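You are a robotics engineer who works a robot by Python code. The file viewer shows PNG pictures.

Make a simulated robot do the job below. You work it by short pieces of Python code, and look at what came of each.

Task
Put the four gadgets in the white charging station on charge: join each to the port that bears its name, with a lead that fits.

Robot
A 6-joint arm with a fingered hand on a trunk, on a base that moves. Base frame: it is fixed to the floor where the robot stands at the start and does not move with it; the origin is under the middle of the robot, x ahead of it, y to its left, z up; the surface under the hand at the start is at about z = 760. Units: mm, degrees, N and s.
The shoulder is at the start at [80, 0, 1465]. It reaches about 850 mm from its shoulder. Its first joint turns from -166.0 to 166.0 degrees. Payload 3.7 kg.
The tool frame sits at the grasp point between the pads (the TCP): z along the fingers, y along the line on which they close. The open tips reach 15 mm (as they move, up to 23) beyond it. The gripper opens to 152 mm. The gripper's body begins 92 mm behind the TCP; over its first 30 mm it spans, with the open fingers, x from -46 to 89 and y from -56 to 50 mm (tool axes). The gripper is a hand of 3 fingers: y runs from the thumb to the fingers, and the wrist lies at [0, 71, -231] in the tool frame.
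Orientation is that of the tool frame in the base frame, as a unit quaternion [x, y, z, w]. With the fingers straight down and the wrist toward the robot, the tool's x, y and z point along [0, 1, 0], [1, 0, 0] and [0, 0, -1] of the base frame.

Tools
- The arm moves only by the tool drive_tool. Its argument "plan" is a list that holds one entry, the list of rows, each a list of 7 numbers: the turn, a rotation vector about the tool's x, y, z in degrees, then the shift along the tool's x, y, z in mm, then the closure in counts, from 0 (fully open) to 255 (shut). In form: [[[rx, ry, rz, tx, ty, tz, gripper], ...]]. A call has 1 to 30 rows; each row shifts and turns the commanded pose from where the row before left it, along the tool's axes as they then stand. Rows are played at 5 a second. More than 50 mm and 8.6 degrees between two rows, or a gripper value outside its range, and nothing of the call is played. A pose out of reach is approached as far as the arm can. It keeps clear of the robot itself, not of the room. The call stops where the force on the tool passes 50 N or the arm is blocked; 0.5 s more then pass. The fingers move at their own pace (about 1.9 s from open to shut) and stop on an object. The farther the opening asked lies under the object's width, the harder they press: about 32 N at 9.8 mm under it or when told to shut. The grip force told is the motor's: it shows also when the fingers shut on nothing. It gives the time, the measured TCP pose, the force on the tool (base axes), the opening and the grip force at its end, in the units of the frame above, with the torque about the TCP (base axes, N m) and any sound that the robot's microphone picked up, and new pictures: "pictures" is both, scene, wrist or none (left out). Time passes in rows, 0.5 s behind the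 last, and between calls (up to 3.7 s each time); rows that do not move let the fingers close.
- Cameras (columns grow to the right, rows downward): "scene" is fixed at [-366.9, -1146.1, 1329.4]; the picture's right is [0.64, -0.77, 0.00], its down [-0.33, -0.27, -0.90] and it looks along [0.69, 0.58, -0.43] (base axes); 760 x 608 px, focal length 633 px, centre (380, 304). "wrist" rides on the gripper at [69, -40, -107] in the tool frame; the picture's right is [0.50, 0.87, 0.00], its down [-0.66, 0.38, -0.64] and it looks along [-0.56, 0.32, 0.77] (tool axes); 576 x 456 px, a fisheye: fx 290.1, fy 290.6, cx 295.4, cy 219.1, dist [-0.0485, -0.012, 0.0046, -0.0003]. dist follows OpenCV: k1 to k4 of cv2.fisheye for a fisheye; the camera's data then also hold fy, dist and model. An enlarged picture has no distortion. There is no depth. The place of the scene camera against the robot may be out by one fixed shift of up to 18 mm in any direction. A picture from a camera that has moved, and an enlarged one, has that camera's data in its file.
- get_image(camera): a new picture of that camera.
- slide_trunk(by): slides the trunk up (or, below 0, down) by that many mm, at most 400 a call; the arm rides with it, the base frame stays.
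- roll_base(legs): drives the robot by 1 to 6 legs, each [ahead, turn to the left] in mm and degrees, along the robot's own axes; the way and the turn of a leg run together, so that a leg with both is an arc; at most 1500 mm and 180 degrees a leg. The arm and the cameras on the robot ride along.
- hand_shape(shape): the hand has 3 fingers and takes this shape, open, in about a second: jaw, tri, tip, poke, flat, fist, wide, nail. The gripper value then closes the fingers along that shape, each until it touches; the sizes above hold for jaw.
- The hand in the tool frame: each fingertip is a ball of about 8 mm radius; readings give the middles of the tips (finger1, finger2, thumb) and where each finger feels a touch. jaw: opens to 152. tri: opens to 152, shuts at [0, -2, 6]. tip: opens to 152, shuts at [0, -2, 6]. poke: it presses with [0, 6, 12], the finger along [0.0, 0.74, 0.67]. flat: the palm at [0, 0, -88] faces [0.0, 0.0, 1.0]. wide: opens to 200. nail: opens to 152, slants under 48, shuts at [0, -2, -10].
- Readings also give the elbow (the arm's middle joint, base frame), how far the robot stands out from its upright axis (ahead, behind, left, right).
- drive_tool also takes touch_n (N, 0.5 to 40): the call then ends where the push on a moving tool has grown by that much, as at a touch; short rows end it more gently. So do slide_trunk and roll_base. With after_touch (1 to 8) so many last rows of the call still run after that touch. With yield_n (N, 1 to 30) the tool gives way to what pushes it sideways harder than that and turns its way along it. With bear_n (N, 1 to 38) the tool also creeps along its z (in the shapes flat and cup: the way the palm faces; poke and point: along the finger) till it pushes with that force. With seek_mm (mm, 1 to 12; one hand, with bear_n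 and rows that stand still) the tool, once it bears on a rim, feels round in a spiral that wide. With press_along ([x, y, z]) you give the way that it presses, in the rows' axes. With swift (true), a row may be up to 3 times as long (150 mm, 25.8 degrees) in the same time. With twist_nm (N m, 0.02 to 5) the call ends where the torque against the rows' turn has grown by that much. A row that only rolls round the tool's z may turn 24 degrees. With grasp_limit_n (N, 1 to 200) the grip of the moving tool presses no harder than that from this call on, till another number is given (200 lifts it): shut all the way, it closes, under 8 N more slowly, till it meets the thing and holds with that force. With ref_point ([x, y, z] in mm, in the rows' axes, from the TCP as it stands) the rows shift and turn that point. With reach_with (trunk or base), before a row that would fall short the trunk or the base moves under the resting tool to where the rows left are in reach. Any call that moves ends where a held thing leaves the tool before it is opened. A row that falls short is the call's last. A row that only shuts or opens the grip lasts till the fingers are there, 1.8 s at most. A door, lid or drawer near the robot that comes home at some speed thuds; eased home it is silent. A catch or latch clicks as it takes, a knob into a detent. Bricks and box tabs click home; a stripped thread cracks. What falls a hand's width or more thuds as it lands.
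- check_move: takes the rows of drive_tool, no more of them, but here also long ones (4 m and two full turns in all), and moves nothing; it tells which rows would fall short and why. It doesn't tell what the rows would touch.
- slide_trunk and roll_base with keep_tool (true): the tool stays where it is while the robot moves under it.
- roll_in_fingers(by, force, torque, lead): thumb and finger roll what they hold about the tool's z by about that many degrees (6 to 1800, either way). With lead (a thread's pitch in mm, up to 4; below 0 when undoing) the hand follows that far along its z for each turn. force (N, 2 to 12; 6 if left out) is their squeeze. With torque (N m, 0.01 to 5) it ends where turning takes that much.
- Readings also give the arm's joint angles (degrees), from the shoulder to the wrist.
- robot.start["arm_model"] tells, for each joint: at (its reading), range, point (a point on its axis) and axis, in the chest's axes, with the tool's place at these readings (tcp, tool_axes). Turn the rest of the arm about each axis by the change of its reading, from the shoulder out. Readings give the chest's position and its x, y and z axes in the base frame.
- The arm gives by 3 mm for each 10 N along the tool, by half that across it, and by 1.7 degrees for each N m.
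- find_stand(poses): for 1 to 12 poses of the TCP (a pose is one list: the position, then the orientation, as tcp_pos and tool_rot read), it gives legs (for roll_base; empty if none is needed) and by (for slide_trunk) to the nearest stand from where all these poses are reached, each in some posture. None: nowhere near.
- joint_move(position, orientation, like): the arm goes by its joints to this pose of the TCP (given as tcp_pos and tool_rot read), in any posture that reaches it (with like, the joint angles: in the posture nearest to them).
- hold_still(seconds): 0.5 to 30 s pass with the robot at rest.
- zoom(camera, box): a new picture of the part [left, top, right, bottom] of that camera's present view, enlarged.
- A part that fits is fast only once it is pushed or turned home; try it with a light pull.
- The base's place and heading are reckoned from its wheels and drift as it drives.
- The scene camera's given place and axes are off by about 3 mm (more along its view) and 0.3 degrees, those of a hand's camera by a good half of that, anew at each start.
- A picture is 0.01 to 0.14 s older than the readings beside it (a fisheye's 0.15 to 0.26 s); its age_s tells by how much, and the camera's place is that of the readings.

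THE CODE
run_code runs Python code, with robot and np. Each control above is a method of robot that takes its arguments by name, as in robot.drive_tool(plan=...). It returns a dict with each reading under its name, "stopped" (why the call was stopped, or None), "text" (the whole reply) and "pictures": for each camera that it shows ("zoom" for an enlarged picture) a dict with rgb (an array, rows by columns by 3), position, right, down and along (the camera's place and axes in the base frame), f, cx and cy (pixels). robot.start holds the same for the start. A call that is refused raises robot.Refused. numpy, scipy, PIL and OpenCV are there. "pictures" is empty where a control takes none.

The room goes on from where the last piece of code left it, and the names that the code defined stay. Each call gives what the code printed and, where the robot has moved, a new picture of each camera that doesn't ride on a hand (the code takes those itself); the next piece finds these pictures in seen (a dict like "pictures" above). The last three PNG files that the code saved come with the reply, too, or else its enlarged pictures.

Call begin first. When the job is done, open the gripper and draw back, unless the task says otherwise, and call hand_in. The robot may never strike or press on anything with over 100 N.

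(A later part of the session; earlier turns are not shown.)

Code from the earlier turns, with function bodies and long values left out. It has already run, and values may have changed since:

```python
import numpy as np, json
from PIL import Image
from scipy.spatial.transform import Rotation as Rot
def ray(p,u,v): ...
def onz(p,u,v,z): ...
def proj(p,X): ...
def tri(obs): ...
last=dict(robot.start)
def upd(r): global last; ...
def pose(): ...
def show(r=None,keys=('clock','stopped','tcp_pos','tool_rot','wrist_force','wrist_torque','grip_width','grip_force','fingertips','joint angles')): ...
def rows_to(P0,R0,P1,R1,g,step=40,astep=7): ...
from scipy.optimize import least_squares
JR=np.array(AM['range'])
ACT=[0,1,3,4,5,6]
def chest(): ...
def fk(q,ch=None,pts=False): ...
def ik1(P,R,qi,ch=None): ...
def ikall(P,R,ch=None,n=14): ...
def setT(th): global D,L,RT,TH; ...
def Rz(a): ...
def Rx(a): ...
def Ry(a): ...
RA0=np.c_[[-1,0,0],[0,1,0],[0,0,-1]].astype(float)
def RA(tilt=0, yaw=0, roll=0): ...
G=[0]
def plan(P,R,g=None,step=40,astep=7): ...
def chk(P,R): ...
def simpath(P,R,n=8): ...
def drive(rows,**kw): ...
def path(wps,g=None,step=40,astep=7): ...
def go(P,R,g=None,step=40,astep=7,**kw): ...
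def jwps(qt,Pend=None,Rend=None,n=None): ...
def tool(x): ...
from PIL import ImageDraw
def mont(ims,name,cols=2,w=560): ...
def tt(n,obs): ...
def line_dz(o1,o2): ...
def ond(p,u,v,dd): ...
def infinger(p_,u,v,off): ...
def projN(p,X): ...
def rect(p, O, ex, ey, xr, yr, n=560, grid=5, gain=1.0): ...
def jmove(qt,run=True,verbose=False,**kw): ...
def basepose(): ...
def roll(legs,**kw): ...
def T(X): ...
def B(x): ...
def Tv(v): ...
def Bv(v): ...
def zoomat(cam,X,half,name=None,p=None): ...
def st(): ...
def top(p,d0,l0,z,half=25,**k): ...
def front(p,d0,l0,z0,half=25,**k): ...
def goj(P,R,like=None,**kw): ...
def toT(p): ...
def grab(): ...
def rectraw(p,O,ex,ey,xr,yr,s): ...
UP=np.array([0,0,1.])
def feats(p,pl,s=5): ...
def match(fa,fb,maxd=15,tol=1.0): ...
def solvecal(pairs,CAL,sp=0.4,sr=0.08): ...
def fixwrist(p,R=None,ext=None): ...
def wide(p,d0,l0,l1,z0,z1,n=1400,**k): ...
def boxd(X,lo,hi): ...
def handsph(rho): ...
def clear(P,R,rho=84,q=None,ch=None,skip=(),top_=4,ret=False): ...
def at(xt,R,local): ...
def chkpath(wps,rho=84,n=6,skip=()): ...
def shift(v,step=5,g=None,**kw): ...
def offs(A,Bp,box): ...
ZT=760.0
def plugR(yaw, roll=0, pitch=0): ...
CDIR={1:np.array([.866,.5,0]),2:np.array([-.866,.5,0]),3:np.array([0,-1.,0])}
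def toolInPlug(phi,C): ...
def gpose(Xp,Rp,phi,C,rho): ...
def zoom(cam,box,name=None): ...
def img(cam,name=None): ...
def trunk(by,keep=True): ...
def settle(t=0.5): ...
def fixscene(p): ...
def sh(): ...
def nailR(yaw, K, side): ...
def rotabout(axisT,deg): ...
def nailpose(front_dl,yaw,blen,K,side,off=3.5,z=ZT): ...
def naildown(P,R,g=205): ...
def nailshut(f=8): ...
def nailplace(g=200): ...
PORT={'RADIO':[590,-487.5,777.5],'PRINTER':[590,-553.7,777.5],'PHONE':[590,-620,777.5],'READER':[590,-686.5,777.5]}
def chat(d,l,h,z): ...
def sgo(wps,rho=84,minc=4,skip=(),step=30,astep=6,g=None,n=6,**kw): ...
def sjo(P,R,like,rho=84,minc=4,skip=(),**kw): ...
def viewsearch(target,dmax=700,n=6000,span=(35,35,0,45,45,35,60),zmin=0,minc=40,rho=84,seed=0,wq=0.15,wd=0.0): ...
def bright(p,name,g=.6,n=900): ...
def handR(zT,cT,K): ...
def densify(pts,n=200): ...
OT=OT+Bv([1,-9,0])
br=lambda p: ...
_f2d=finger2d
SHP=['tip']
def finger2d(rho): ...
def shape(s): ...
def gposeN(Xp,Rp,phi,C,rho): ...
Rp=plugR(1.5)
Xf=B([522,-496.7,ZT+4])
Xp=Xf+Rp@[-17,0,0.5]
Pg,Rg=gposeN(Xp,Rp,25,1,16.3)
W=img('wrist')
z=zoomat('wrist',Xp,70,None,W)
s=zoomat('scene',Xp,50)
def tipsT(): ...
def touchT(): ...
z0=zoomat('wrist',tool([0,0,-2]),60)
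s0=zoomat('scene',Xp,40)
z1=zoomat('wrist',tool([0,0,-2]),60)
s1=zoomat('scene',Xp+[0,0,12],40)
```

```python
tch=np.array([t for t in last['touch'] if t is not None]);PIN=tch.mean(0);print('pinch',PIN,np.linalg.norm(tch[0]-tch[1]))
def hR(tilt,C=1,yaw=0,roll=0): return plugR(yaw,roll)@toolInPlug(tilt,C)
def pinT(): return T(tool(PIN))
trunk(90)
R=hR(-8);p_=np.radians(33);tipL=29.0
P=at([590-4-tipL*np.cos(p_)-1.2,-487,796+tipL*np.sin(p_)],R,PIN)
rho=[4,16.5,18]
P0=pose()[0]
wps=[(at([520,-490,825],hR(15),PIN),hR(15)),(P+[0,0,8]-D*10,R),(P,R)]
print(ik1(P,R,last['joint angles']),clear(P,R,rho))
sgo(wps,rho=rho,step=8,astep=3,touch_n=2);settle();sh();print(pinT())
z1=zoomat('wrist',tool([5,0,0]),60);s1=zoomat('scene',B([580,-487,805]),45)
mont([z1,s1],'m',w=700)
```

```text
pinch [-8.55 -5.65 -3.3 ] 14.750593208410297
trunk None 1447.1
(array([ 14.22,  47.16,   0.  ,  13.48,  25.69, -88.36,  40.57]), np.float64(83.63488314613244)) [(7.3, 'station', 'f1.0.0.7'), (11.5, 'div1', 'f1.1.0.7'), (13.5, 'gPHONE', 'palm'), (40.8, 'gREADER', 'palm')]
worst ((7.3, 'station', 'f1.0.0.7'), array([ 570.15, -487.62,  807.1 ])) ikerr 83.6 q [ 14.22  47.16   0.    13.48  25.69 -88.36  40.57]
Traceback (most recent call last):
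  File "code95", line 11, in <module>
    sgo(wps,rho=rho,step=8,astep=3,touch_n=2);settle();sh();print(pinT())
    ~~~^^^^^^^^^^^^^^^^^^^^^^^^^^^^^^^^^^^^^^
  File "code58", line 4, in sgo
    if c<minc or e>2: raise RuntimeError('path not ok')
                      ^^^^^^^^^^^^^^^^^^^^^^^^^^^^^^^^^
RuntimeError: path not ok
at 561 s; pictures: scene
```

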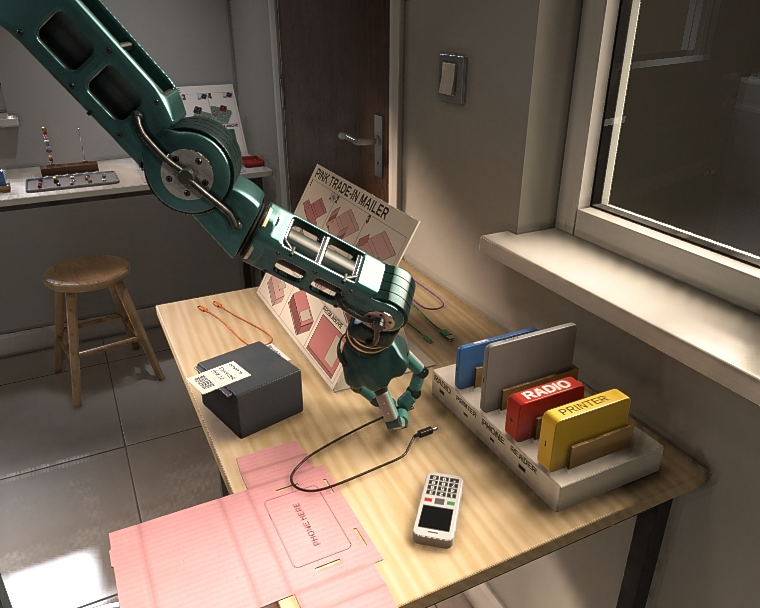

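```python
def marg(q): return min((q[ACT]-JR[ACT,0]).min(),(JR[ACT,1]-q[ACT]).min())
def evalposes(poses,b,zs=(1470,1420,1370,1320,1270,1220,1170),seed=[20,15,0,75,35,-100,25],rho=[4,16.5,16.5],skip=('station','table','div1','div2','gPHONE','gREADER','gRADIO','gPRINTER')):
    for nm_,(P,R) in poses.items():
        s=''
        for z in zs:
            ch=chat(*b,z);q,e=ik1(P,R,seed,ch)
            s+=' %d:%s'%(z,'--' if e>1 else '%d/%d'%(marg(q),clear(P,R,rho,q,ch,skip=skip)[0][0]))
        print('  ',nm_,s)
poses={'pick':(at([500,-500,763],hR(25),PIN),hR(25)),'pivot':(at([568,-487,818],hR(-8),PIN),hR(-8)),'pivot0':(at([568,-487,818],hR(0),PIN),hR(0))}
for k_ in ('RADIO','PHONE','READER'): poses[k_]=(at(np.array(PORT[k_])-[16,0,0],hR(60),PIN),hR(60))
for b in ((60,-405,0),(105,-405,0),(100,-480,0)):
    print(b);evalposes(poses,b)
```

```text
(60, -405, 0)
   pick  1470:37/29 1420:25/29 1370:14/29 1320:5/29 1270:-- 1220:-- 1170:--
   pivot  1470:-- 1420:-- 1370:-- 1320:-- 1270:-- 1220:-- 1170:--
   pivot0  1470:-- 1420:-- 1370:6/52 1320:-- 1270:-- 1220:-- 1170:--
   RADIO  1470:-- 1420:50/16 1370:44/16 1320:36/16 1270:29/16 1220:21/3 1170:14/-24
   PHONE  1470:-- 1420:-- 1370:36/5 1320:26/5 1270:18/5 1220:11/5 1170:5/1
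   READER  1470:-- 1420:-- 1370:-- 1320:27/5 1270:17/5 1220:10/5 1170:3/5
(105, -405, 0)
   pick  1470:33/29 1420:21/29 1370:11/29 1320:1/29 1270:-- 1220:-- 1170:--
   pivot  1470:-- 1420:-- 1370:-- 1320:-- 1270:-- 1220:-- 1170:--
   pivot0  1470:-- 1420:9/52 1370:-- 1320:-- 1270:-- 1220:-- 1170:--
   RADIO  1470:31/16 1420:48/16 1370:40/16 1320:32/16 1270:25/16 1220:18/-4 1170:10/-41
   PHONE  1470:-- 1420:26/5 1370:29/5 1320:21/5 1270:13/5 1220:6/3 1170:0/-18
   READER  1470:-- 1420:-- 1370:31/5 1320:20/5 1270:12/5 1220:4/5 1170:--
(100, -480, 0)
   pick  1470:38/29 1420:27/29 1370:18/29 1320:8/29 1270:0/29 1220:-- 1170:--
   pivot  1470:-- 1420:17/56 1370:0/56 1320:-- 1270:-- 1220:-- 1170:--
   pivot0  1470:-- 1420:11/52 1370:0/52 1320:-- 1270:-- 1220:-- 1170:--
   RADIO  1470:41/16 1420:59/16 1370:52/16 1320:45/16 1270:37/16 1220:27/16 1170:18/2
   PHONE  1470:-- 1420:43/5 1370:34/5 1320:26/5 1270:19/5 1220:12/5 1170:5/5
   READER  1470:-- 1420:29/5 1370:30/5 1320:21/5 1270:14/5 1220:7/5 1170:1/5
at 561 s; pictures: none, as the robot has not moved
```

```python
shift([0,0,25],step=8);trunk(-30)
def moveto(d,l,h=0,keep=False):
    d0,l0,h0=basepose();a=np.degrees(np.arctan2(l-l0,d-d0));dist=np.hypot(d-d0,l-l0)
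    t=(a-h0+180)%360-180
    if abs(t)>90: t=(t+360)%360-180;dist=-dist
    kw=dict(keep_tool=True) if keep else {}
    roll([[0,t]],**kw);roll([[dist,0]],**kw);roll([[0,(h-basepose()[2]+180)%360-180]],**kw)
print(basepose());moveto(100,-478,0,keep=True);settle();st();sh()
W=img('wrist','w');z=zoomat('wrist',B([590,-490,790]),70,None,W)
mont([z,front(z,590,-500,790,half=50)],'m',w=700)
```

```text
trunk None 1417.1
(np.float64(-3.0984631135543905), np.float64(-404.3331463015932), np.float64(-0.19999999999999574))
roll None [   0.17 -406.27  -35.7 ]
roll None [ 104.55 -473.53  -35.5 ]
roll None [ 101.53 -477.06    0.3 ]
T [ 515.17 -493.98  803.  ] zdir [ 0.42  0.02 -0.91] ydir [ 0.47 -0.86  0.2 ] F [ 0.65  0.51 -0.3 ] w 12.1 gf 2.8 q [17.3, -2.0, 0.0, 88.7, 33.2, -95.8, 34.9]
T [ 515.17 -493.98  803.  ] F [ 0.25 -0.26 -0.34] w 12.1 gf 2.8 tips [[3.1, 3.5, -12.0], [-14.1, 8.0, -9.5], [0.4, -18.3, -9.6]] touch [None, [-12.1, 1.2, -2.6], [-4.9, -12.2, -2.5]]
at 579 s; pictures: scene, w.png, m.png
```

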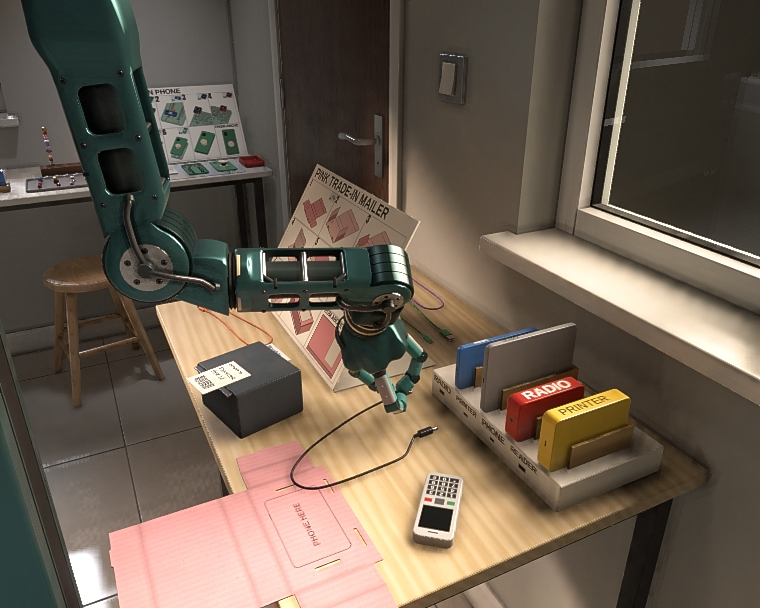

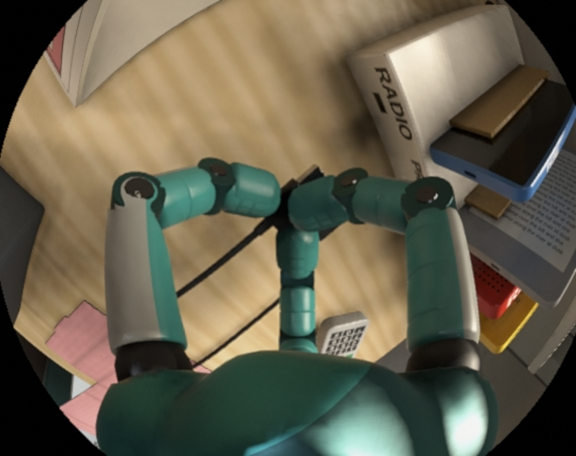

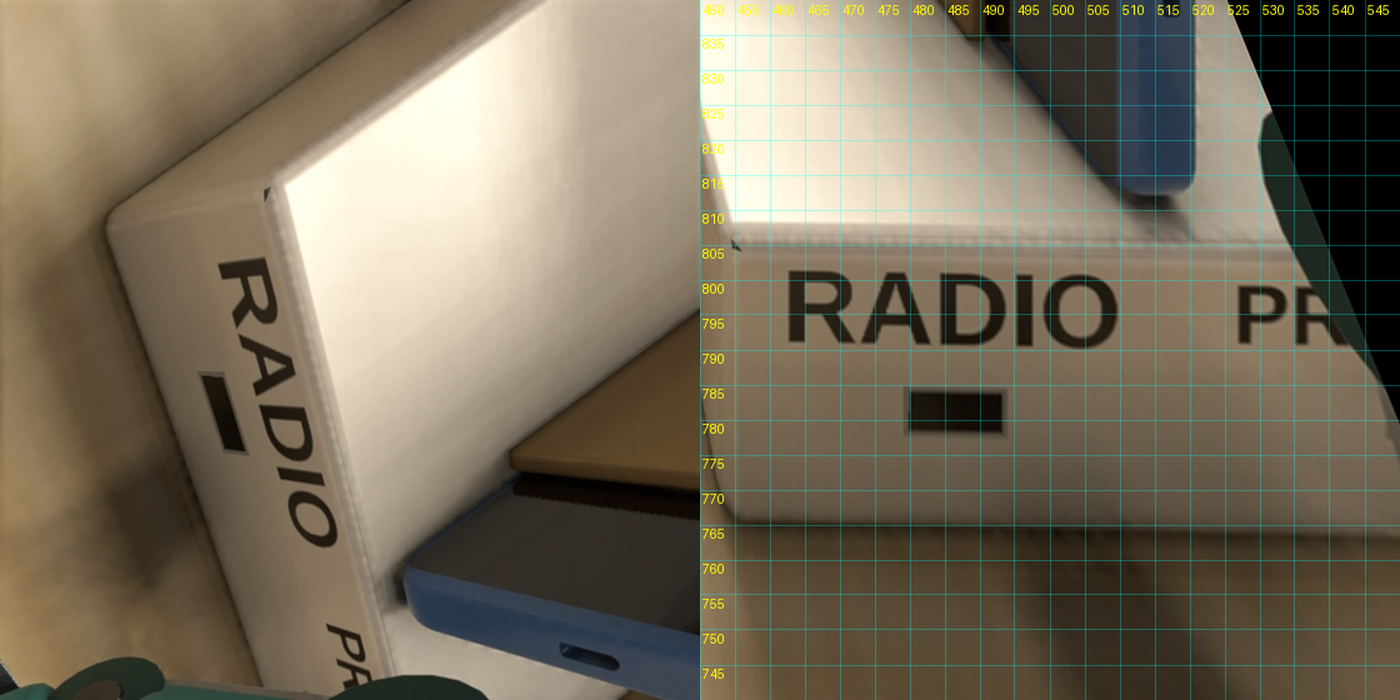

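```python
OT=OT+Bv([2.5,0,0])
R=hR(-6);p_=np.radians(31);tipL=29.0
P=at([590-4-tipL*np.cos(p_)-1.2,-487,796+tipL*np.sin(p_)],R,PIN)
wps=[(at([525,-490,825],hR(15),PIN),hR(15)),(P+[0,0,8]-D*10,R),(P,R)]
sgo(wps,rho=rho,step=8,astep=3,touch_n=2);settle();sh();st();print(pinT())
z1=zoomat('wrist',tool([5,0,0]),60);s1=zoomat('scene',B([580,-487,805]),45)
mont([z1,s1],'m',w=700)
```

```text
worst ((7.5, 'station', 'f1.0.0.7'), array([ 569.77, -487.62,  806.58])) ikerr 0.0 q [   9.69   34.58    0.     34.9    29.71 -101.4    50.21]
T [ 568.82 -487.81  805.2 ] F [ 0.4  -0.38  0.04] w 12.5 gf 3.4 tips [[3.1, 3.5, -12.0], [-14.1, 8.0, -9.5], [0.4, -18.3, -9.6]] touch [[-3.4, 3.1, -4.6], [-11.2, 1.0, -2.8], [-4.8, -12.9, -2.9]]
T [ 568.82 -487.81  805.2 ] zdir [-0.1  -0.   -0.99] ydir [ 0.5  -0.87 -0.05] F [-0.22  0.01 -0.3 ] w 12.5 gf 3.4 q [9.5, 34.9, 0.0, 34.2, 29.6, -100.9, 50.1]
[ 558.99 -487.18  809.54]
at 583 s; pictures: scene, m.png
```

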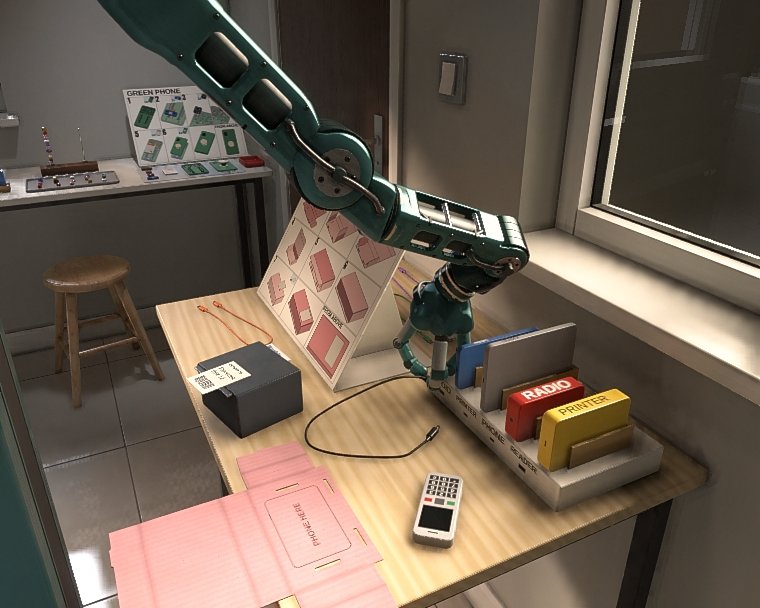

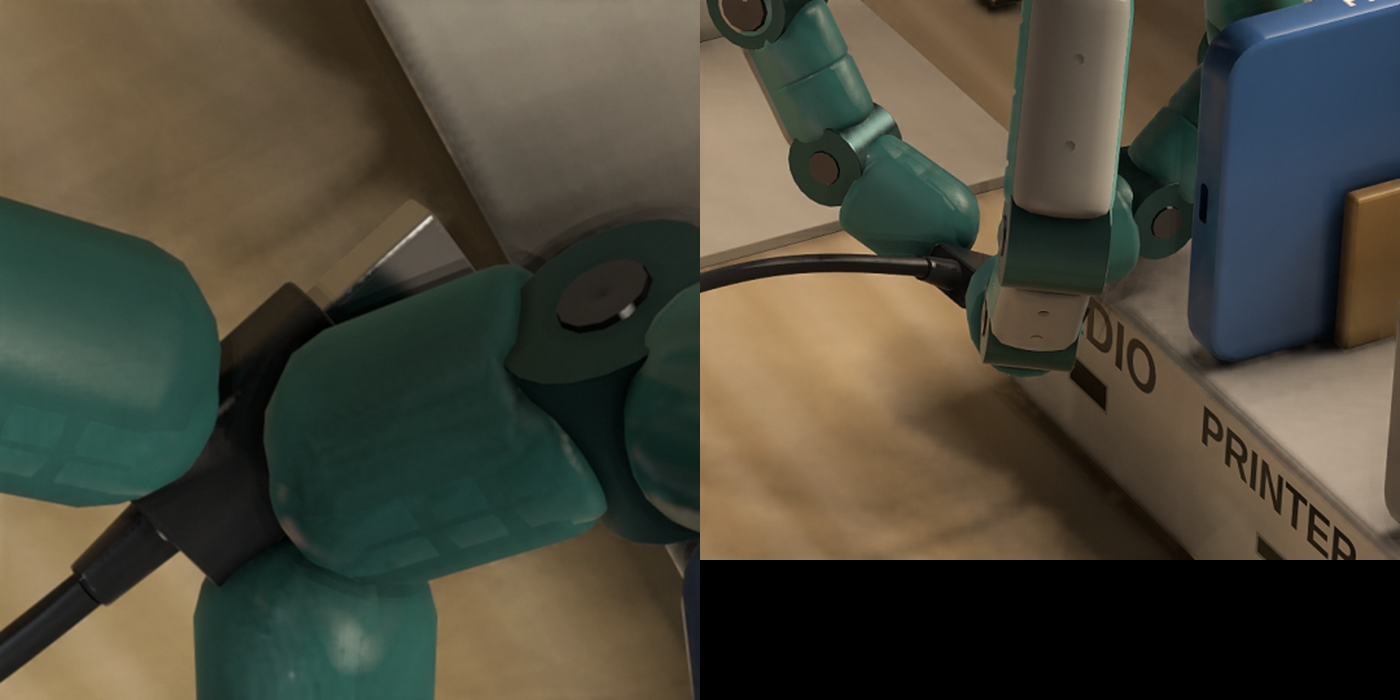

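```python
PLUG={'A':dict(Lb=22,w=15.3,t=8,Ls=12,ws=12,ts=4.5),'C':dict(Lb=18,w=10.8,t=6,Ls=6.6,ws=8.2,ts=2.5),'B':dict(Lb=22,w=9,t=9,Ls=9,ws=5.5,ts=5.5)}
def mp(kind,name):
    m=PLUG[kind]
    if name=='relief': return np.array([-m['Lb']-7.5,0,0])
    if name=='relief0': return np.array([-m['Lb'],0,0])
    if name=='tip': return np.array([m['Ls'],0,0])
    part,sd=name.split('_');s={'l':1,'r':-1,'c':0}[sd[1]];v={'t':1,'b':-1,'c':0}[sd[0]]
    if part in('tip','sb'): return np.array([m['Ls'] if part=='tip' else 0,s*m['ws']/2,v*m['ts']/2])
    return np.array([0 if part=='bf' else -m['Lb'],s*(m['w']/2-.3),v*(m['t']/2-.3)])
def wire(p,kind,X,Rp,n=700,col=(255,255,0),g=1.0):
    I=Image.fromarray((255*(p['rgb']/255.)**g).astype(np.uint8));k=n/I.width;I=I.resize((n,int(I.height*k)),Image.LANCZOS);dr=ImageDraw.Draw(I)
    for a,b in(('tip','sb'),('bf','br')):
        ring=['tl','tr','br','bl']
        for i in range(4):
            for e in((a+'_'+ring[i],a+'_'+ring[(i+1)%4]),(b+'_'+ring[i],b+'_'+ring[(i+1)%4]),(a+'_'+ring[i],b+'_'+ring[i])):
                dr.line([tuple(proj(p,X+Rp@mp(kind,x))*k) for x in e],fill=col)
    dr.line([tuple(proj(p,X+Rp@mp(kind,x))*k) for x in('relief0','relief')],fill=col)
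    return I
def plug0(phi,C,upin,pin,vpin=-1.5):
    # plug pose in the tool frame
    Rt=toolInPlug(phi,C).T;return np.array(pin)-Rt@np.array([upin,0,vpin]),Rt
def fitplug(kind,obs,init,sp=(2,1,2),sr=(4,15,4),PR=None):
    P,R=PR or pose();X0,R0=init
    def un(x): return X0+R0@x[:3],R0@Rot.from_rotvec(np.radians(x[3:])).as_matrix()
    def res(x):
        Xt,Rt=un(x);r=[]
        for p,k,pts in obs:
            for nm_,uv in pts.items(): r+=list((proj(p,P+R@(Xt+Rt@mp(kind,nm_)))-np.array(uv)*k)/2)
        return np.r_[r,x[:3]/sp,x[3:]/sr]
    s=least_squares(res,np.zeros(6),loss='soft_l1');Xt,Rt=un(s.x)
    print('fit',s.x,'res',np.abs(s.fun[:-6]).max()*2,'phi',np.degrees(np.arcsin(Rt[2,0])))
    return Xt,Rt
def plugnow(PT=None):
    P,R=pose();Xt,Rt=PT or PLG;return P+R@Xt,R@Rt
def pinfo(kind):
    X,Rp=plugnow();print('tip',T(X+Rp@mp(kind,'tip')),'yaw,pitch,roll',Rot.from_matrix(RT.T@Rp).as_euler('ZYX',degrees=True)*[1,-1,1])
k7=576/700
PLG=fitplug('A',[(z1,k7,dict(tip_tl=(433,215),tip_bl=(413,199),bf_bl=(291,282),br_tr=(221,585),relief=(89,590)))],plug0(22,1,-17,PIN))
pinfo('A');wire(z1,'A',*plugnow()).save('m.png')
```

```text
fit [-1.09  1.59 -0.03 -0.85  3.29  3.34] res 9.337108673728551 phi 25.275815638601767
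tip [ 583.97 -484.95  797.16] yaw,pitch,roll [  3.74 -31.22   0.84]
at 583 s; pictures: m.png
```

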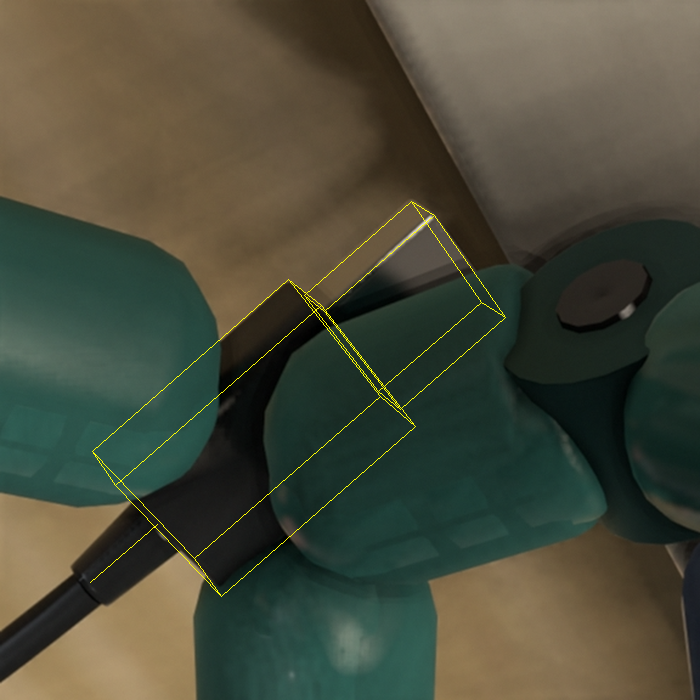

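```python
def rows_off(offs,g=None):
    # rows through a list of offsets (table axes) from the present commanded pose
    P,R=pose();rows=[];prev=np.zeros(3)
    for o in offs:
        o=np.array(o,float);rows.append([0,0,0,*(R.T@Bv(o-prev)).tolist(),G[0] if g is None else g]);prev=o
    return rows
shift([9,0,0],step=.6,touch_n=1.2);settle();sh();print(pinT())
a0=np.radians(24);offs=[[30.2*(np.cos(a0)-np.cos(a))+.8,0,30.2*(np.sin(a)-np.sin(a0))] for a in np.radians(np.arange(26,43,2))]
drive(rows_off(offs),touch_n=6);settle();sh();print(pinT())
z1=zoomat('wrist',tool([5,0,0]),60);s1=zoomat('scene',B([580,-487,805]),45)
mont([z1,s1],'m',w=700)
```

```text
T [ 577.94 -486.93  806.1 ] F [-0.44 -0.01 -0.06] w 12.1 gf 3.0 tips [[5.6, 3.2, -11.1], [-14.1, 8.0, -9.5], [0.4, -18.3, -9.6]] touch [None, [-11.7, 0.8, -3.1], [-4.6, -13.4, -2.8]]
[ 568.11 -486.29  810.44]
T [ 584.31 -487.7   813.4 ] F [-0.67 -0.35 -0.1 ] w 12.1 gf 2.5 tips [[5.6, 3.2, -11.1], [-14.1, 8.0, -9.5], [0.4, -18.3, -9.6]] touch [None, [-12.4, 0.9, -3.3], [-4.5, -13.5, -2.6]]
[ 574.48 -487.07  817.74]
at 590 s; pictures: scene, m.png
```

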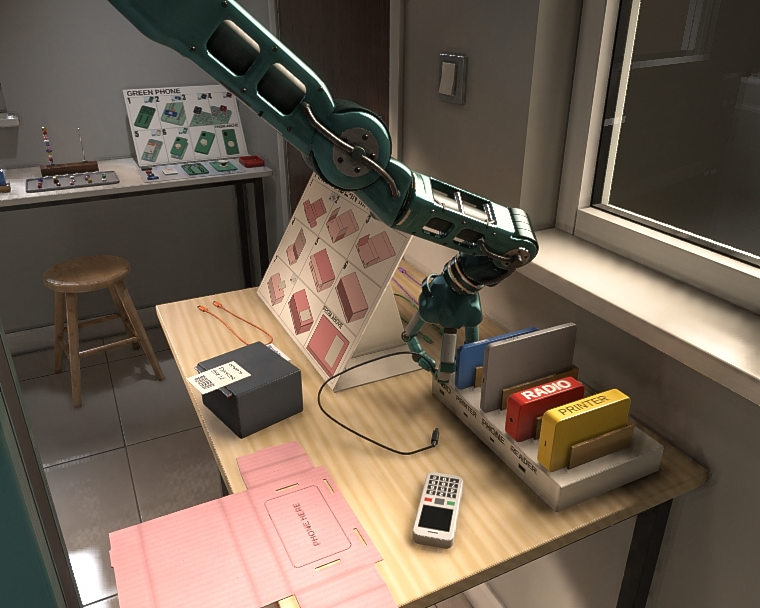

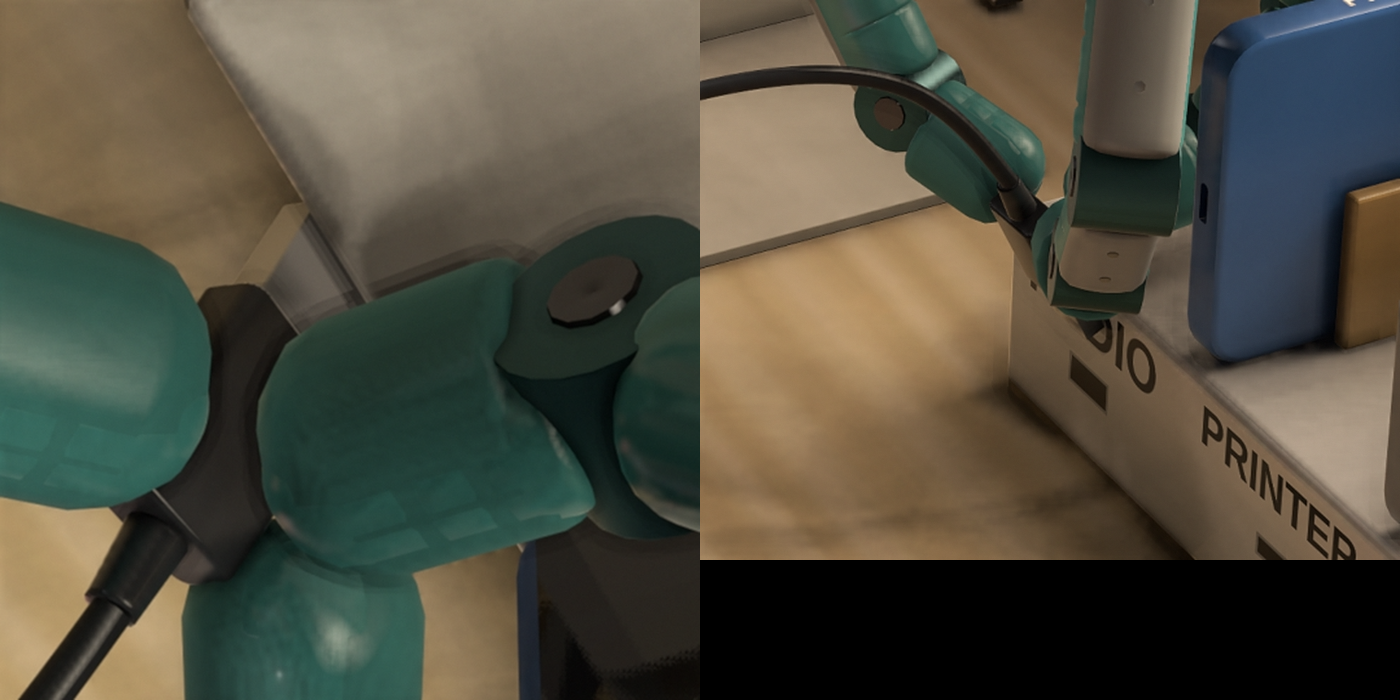

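```python
drive([[0,0,0,0,0,0,255]]*4,grasp_limit_n=14);settle();sh()
z0=zoomat('wrist',tool([0,0,2]),50)
shift([-20,0,5],step=2);settle();sh()
z1=zoomat('wrist',tool([0,0,2]),50)
mont([z0,z1],'m',w=700)
```

```text
T [ 584.27 -487.61  813.4 ] F [-0.05 -0.03  0.08] w 10.9 gf 6.2 tips [[2.9, 1.0, -13.7], [-13.8, 8.4, -9.4], [0.5, -17.0, -10.2]] touch [None, [-12.6, 0.8, -2.7], [-4.6, -11.9, -3.7]]
T [ 564.66 -487.58  818.9 ] F [ 0.14  0.05 -0.15] w 10.9 gf 6.2 tips [[2.9, 1.0, -13.7], [-13.8, 8.4, -9.4], [0.5, -17.0, -10.2]] touch [None, [-12.1, 0.7, -2.8], [-5.0, -11.4, -2.1]]
at 594 s; pictures: scene, m.png
```

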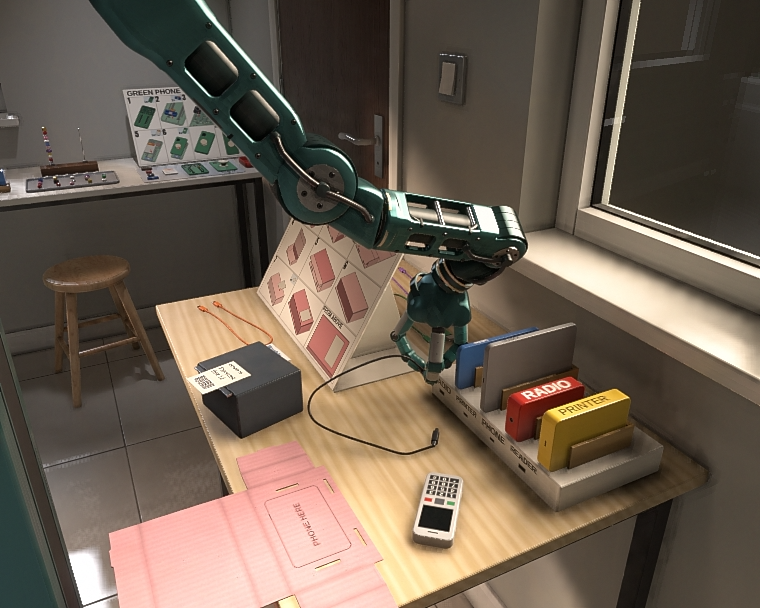

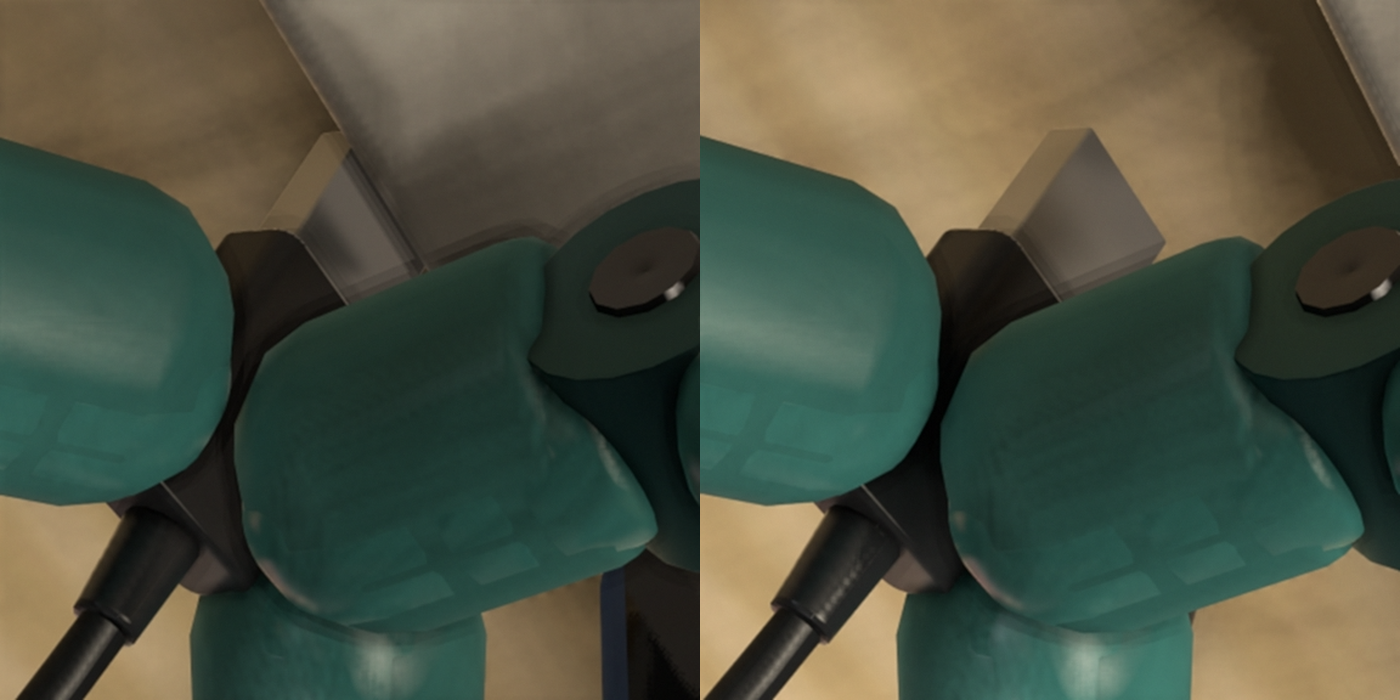

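```python
PLG=fitplug('A',[(z1,k7,dict(tip_tl=(390,128),tip_bl=(351,130),tip_tr=(465,244),relief=(101,624)))],plug0(57,1,-18,PIN));pinfo('A')
w0=wire(z1,'A',*plugnow())
def poseFor(tipT,kind,yaw=0,roll=0,pitch=0):
    Xt,Rt=PLG;R=plugR(yaw,roll,pitch)@Rt.T
    return B(tipT)-R@(Xt+Rt@mp(kind,'tip')),R
Pa,Ra=poseFor([560,-487.5,800],'A');Pb,Rb=poseFor([582,-487.5,777.5],'A')
rho=[3,16,17]
sgo([(at([535,-487,822],hR(25),PIN),hR(25)),(Pa,Ra),(Pb,Rb)],rho=rho,step=8,astep=3,minc=2,touch_n=3);settle();sh();st();pinfo('A')
z1=zoomat('wrist',tool([0,0,8]),50);s1=zoomat('scene',B([585,-487,778]),30)
mont([w0,z1,s1,wire(z1,'A',*plugnow())],'m',w=700)
```

```text
fit [-3.59  0.63 -0.31  2.09 -6.56  3.42] res 2.3188518344709337 phi 50.25933131266278
tip [ 569.08 -485.7   800.98] yaw,pitch,roll [  5.74 -56.2    6.86]
worst ((9.1, 'sign', 'cam'), array([ 564.56, -488.19,  783.79])) ikerr 0.0 q [ 14.67  -6.52   0.    78.38  43.07 -59.87  14.6 ]
T [ 564.6  -488.92  782.6 ] F [0.06 0.05 0.2 ] w 10.8 gf 6.1 tips [[2.9, 1.0, -13.7], [-13.7, 8.3, -10.1], [-0.4, -17.5, -9.4]] touch [None, [-11.8, 1.6, -1.7], [-4.6, -12.8, -1.2]]
T [ 564.6  -488.92  782.6 ] zdir [ 0.77 -0.07 -0.64] ydir [ 0.27 -0.87  0.42] F [-0.22  0.01 -0.8 ] w 10.8 gf 6.1 q [14.6, -6.4, 0.0, 78.3, 43.2, -60.0, 14.8]
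tip [ 582.03 -488.26  776.26] yaw,pitch,roll [-0.15 -0.17  0.18]
at 601 s; pictures: scene, m.png
```

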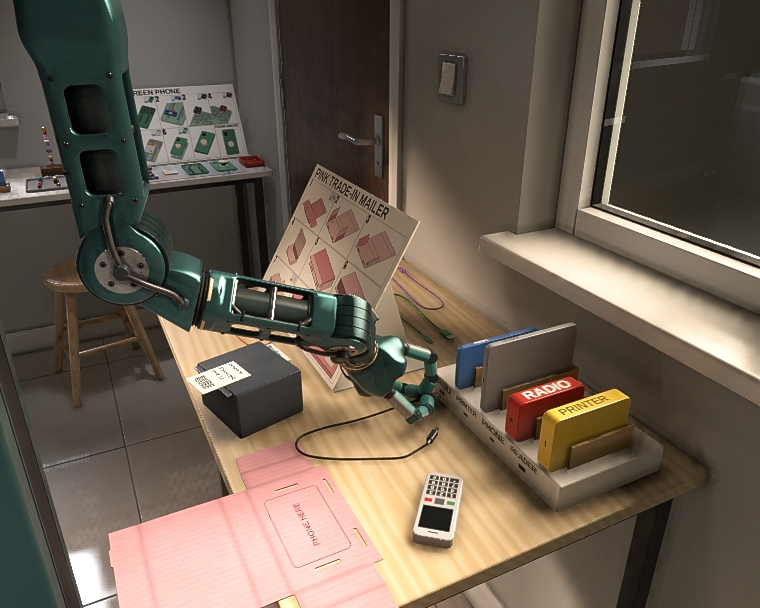

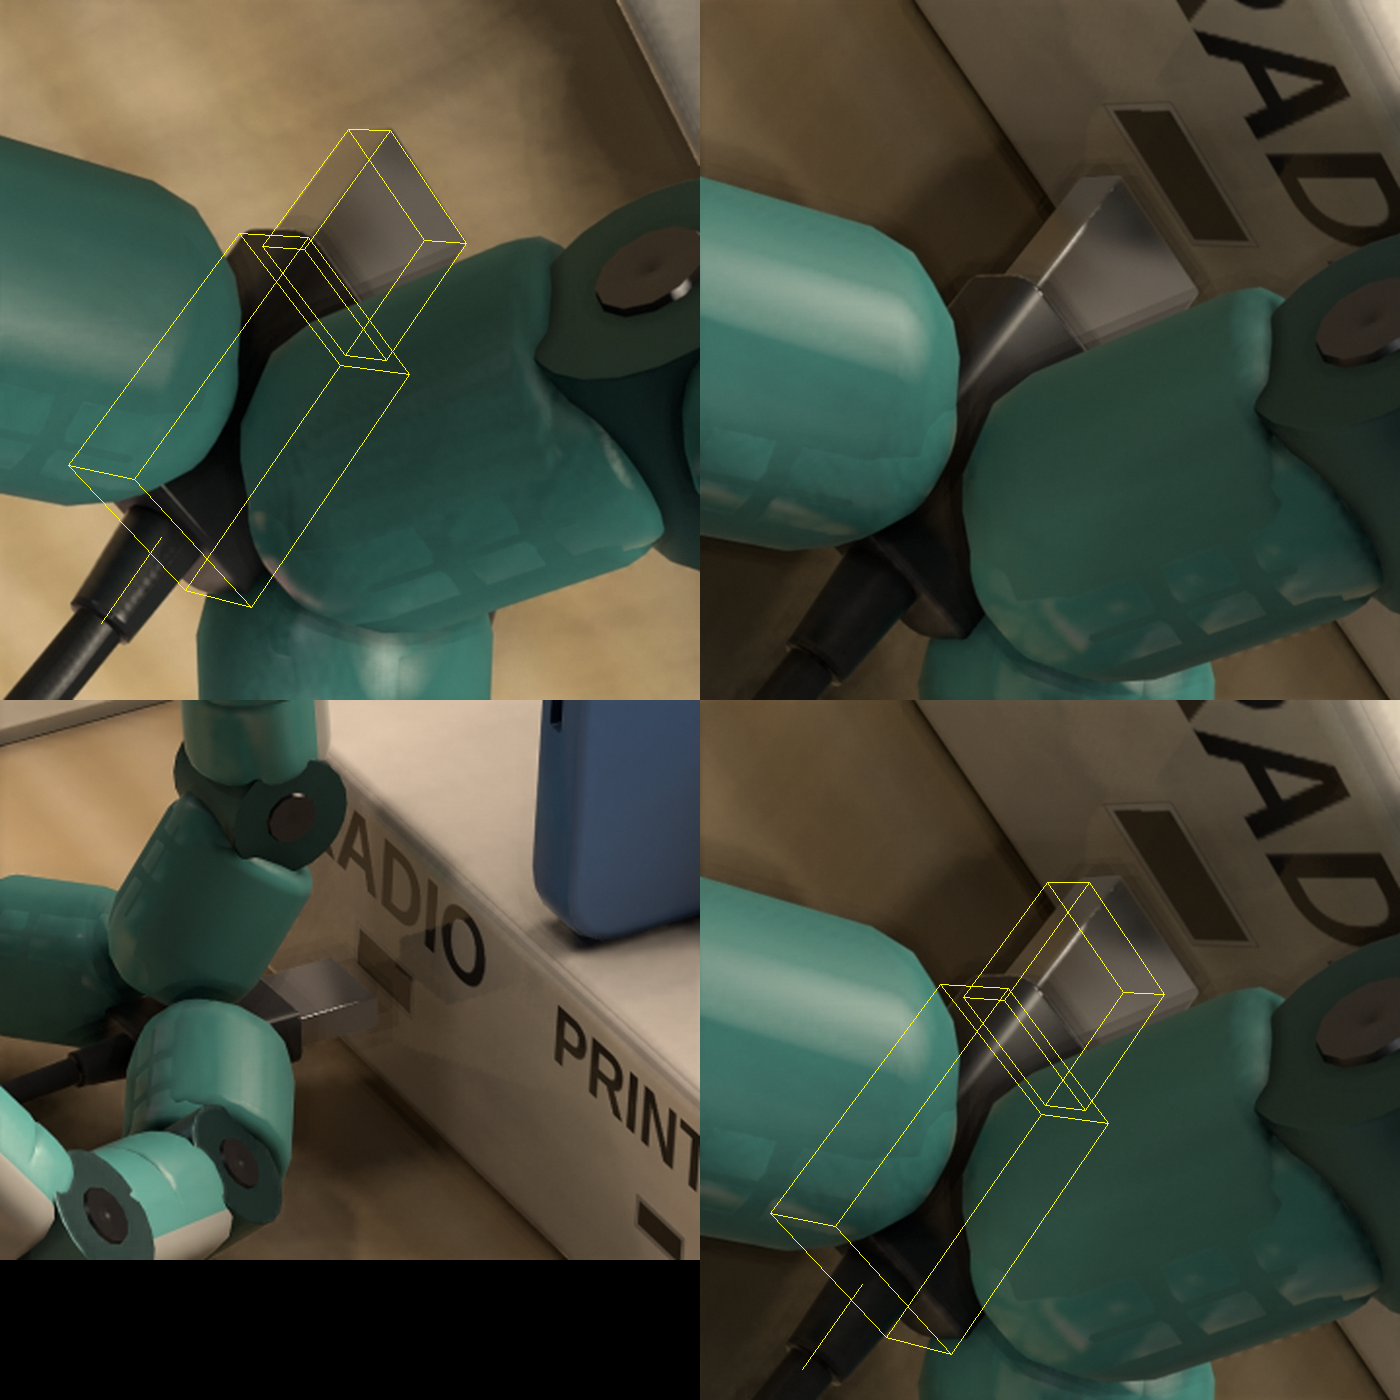

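```python
def enh(p,n=800,g=.65,tick=True):
    a=p['rgb'].astype(np.float32);hi=np.percentile(a,99.5);a=np.clip(a/hi,0,1)**g
    I=Image.fromarray((255*a).astype(np.uint8));I=I.resize((n,int(round(n*I.height/I.width))),Image.LANCZOS)
    if tick:
        dr=ImageDraw.Draw(I,'RGBA')
        for x in range(100,n,100):
            dr.text((x-8,0),str(x),fill=(255,255,0,255))
            for y in range(100,I.height,100): dr.line([x-4,y,x+4,y],fill=(0,255,255,200));dr.line([x,y-4,x,y+4],fill=(0,255,255,200))
        for y in range(100,I.height,100): dr.text((0,y-5),str(y),fill=(255,255,0,255))
    return I
def look2(XT,hw=38,hs=24):
    global ZW,ZS
    ZW=zoomat('wrist',B(XT),hw);ZS=zoomat('scene',B(XT),hs)
    enh(ZW).save('zw.png');enh(ZS).save('zs.png')
look2([575,-487.5,777],hw=48,hs=25)
```

```text
at 601 s; pictures: zw.png, zs.png
```

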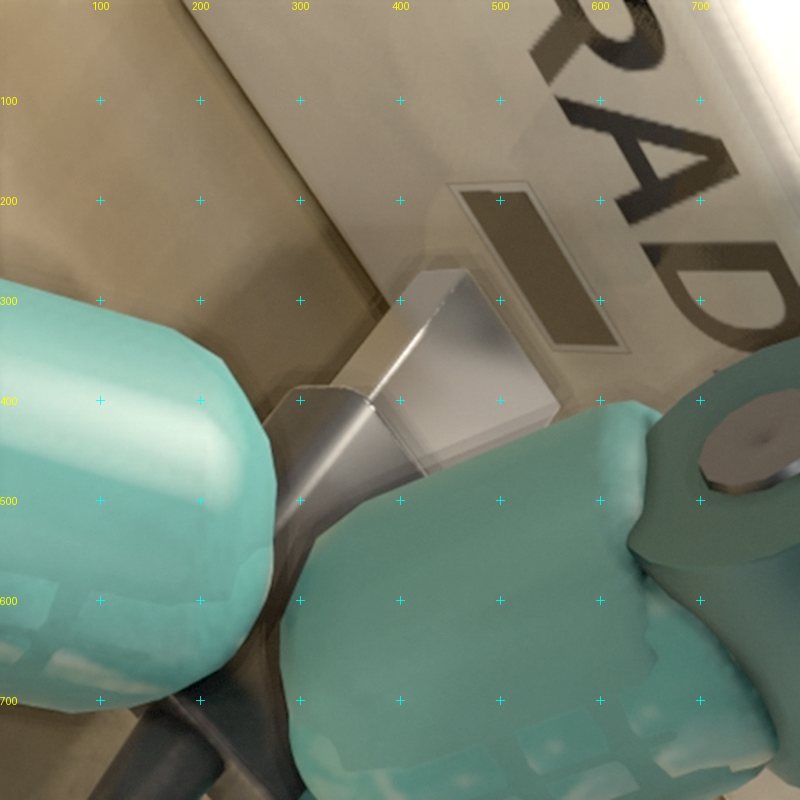

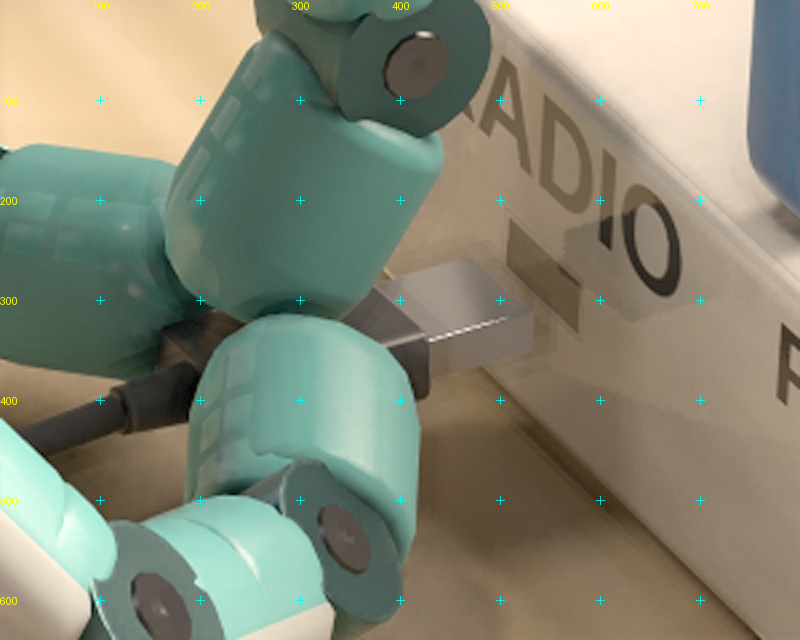

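```python
PSZ={'A':(13.4,5.8),'C':(9.7,3.8),'gC':(2.7,8.4),'gB':(6.4,6.4)}
def relfit(kind,portT,ptype,views,init=None,sp=(3,3,3),sr=(6,10,8),draw=True):
    # views: (picture, {port corners}, {plug points; 'L_xx' = point on that long edge of the shell, 'M_xx' of the body}) at 800 px
    X0,R0=init or plugnow();pw,ph=PSZ[ptype];C=B(portT);nv=len(views)
    pc=lambda n:C+L*{'l':1,'r':-1,'c':0}[n[1]]*pw/2+UP*{'t':1,'b':-1,'c':0}[n[0]]*ph/2
    def un(x): return X0+R0@x[:3],R0@Rot.from_rotvec(np.radians(x[3:6])).as_matrix()
    def cam(i,x):
        p=dict(views[i][0]);p['position']=p['position']+x[6+3*i:9+3*i];return p
    def res(x):
        X,Rp=un(x);r=[]
        for i,(p_,po,pl) in enumerate(views):
            p=cam(i,x);k=p['rgb'].shape[1]/800
            for n,uv in po.items(): r+=list((proj(p,pc(n))/k-uv)/2)
            for n,uv in pl.items():
                uv=np.array(uv,float)
                if n[:2] in('L_','M_'):
                    e=('tip_','sb_') if n[0]=='L' else('bf_','br_')
                    a,b=[proj(p,X+Rp@mp(kind,s+n[2:4]))/k for s in e];t=(b-a)/np.linalg.norm(b-a);w=uv-a
                    r.append((t[0]*w[1]-t[1]*w[0])/(1.5 if n[0]=='L' else 3))
                else: r+=list((proj(p,X+Rp@mp(kind,n))/k-uv)/(2 if n[:3]=='tip' else 4))
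        return np.r_[r,x[:3]/sp,x[3:6]/sr,x[6:]/2.5]
    s=least_squares(res,np.zeros(6+3*nv),loss='soft_l1');X,Rp=un(s.x)
    off=T(X+Rp@mp(kind,'tip'))-np.array(portT);ang=Rot.from_matrix(RT.T@Rp).as_euler('ZYX',degrees=True)*[1,-1,1]
    print('tip-port',off,'yaw,pitch,roll',ang,'maxres',round(np.abs(s.fun[:-6-3*nv]).max(),1),'camoff',[Tv(s.x[6+3*i:9+3*i]) for i in range(nv)])
    if draw: mont([wire(cam(i,s.x),kind,X,Rp,g=.7) for i in range(nv)],'m',w=600)
    P,R=pose();return (R.T@(X-P),R.T@Rp),off,ang
PLG,off,ang=relfit('A',PORT['RADIO'],'A',[(ZW,dict(bl=(459,190),tl=(524,192),tr=(616,346),br=(558,345)),dict(tip_bl=(418,271),tip_tl=(466,270),tip_tr=(560,405),L_tl=(370,401),L_bl=(331,384))),
 (ZS,dict(tl=(509,216),tr=(581,283),br=(579,333),bl=(507,264)),dict(tip_tl=(468,258),tip_tr=(533,312),tip_br=(531,352),L_tr=(428,340),L_br=(430,377),L_tl=(378,284),relief=(122,410)))])
```

```text
tip-port [-5.49 -0.82 -1.31] yaw,pitch,roll [-1.46 -0.23 -3.52] maxres 2.2 camoff [array([ 1.23,  0.81, -2.11]), array([-0.54,  0.09, -0.53])]
at 601 s; pictures: m.png
```

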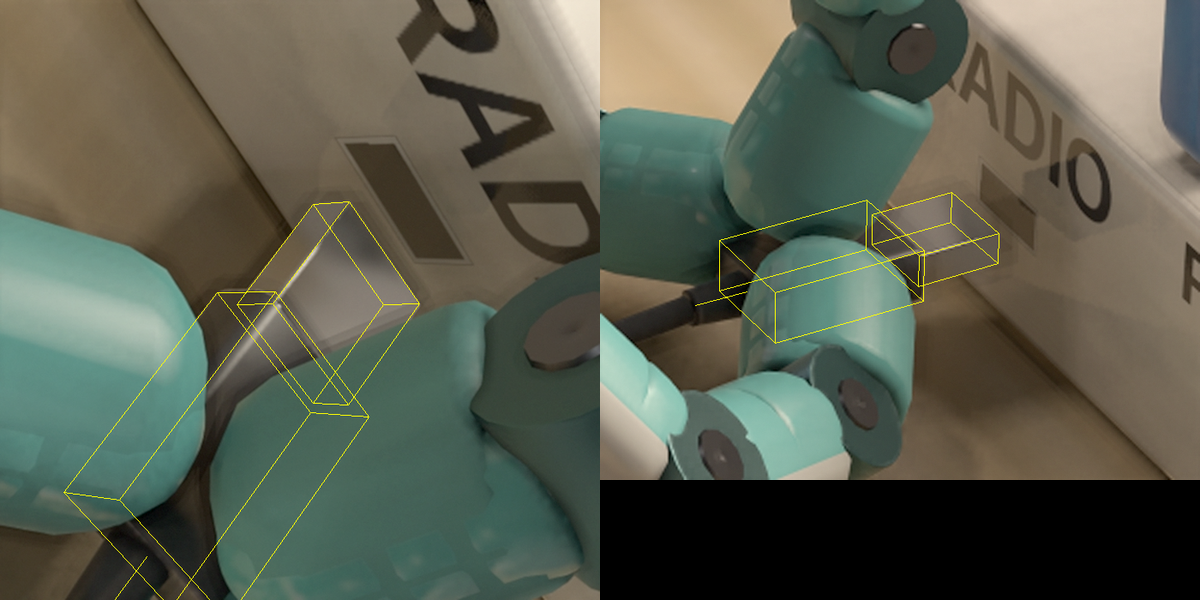

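```python
def correct(kind,off,ang,gap,want=(0,0,0),n=4,**kw):
    P,R=pose();X,Rp=plugnow();tip=X+Rp@mp(kind,'tip')
    Rcur=plugR(ang[0],ang[2],ang[1]);dR=plugR(want[0],want[2],want[1])@Rcur.T
    tip2=tip+Bv(np.array([-gap,0,0])-off);R2=dR@R;P2=tip2+dR@(P-tip)
    d=np.linalg.norm(P2-P);a=np.degrees(Rot.from_matrix(dR).magnitude())
    return drive(rows_to(P,R,P2,R2,G[0],step=max(min(d/n,3),.2),astep=1.5)+[[0,0,0,0,0,0,G[0]]],**kw)
correct('A',off,ang,1.5);settle();sh();pinfo('A')
look2([582,-487.5,777],hw=48,hs=25)
```

```text
T [ 568.17 -488.32  786.4 ] F [0.02 0.2  0.55] w 10.8 gf 6.1 tips [[2.9, 1.0, -13.7], [-13.7, 8.3, -10.1], [-0.4, -17.5, -9.4]] touch [None, [-12.4, 0.6, -2.2], [-4.8, -14.2, -2.1]]
tip [ 588.08 -486.77  780.16] yaw,pitch,roll [0.13 0.02 0.09]
at 602 s; pictures: scene, zw.png, zs.png
```

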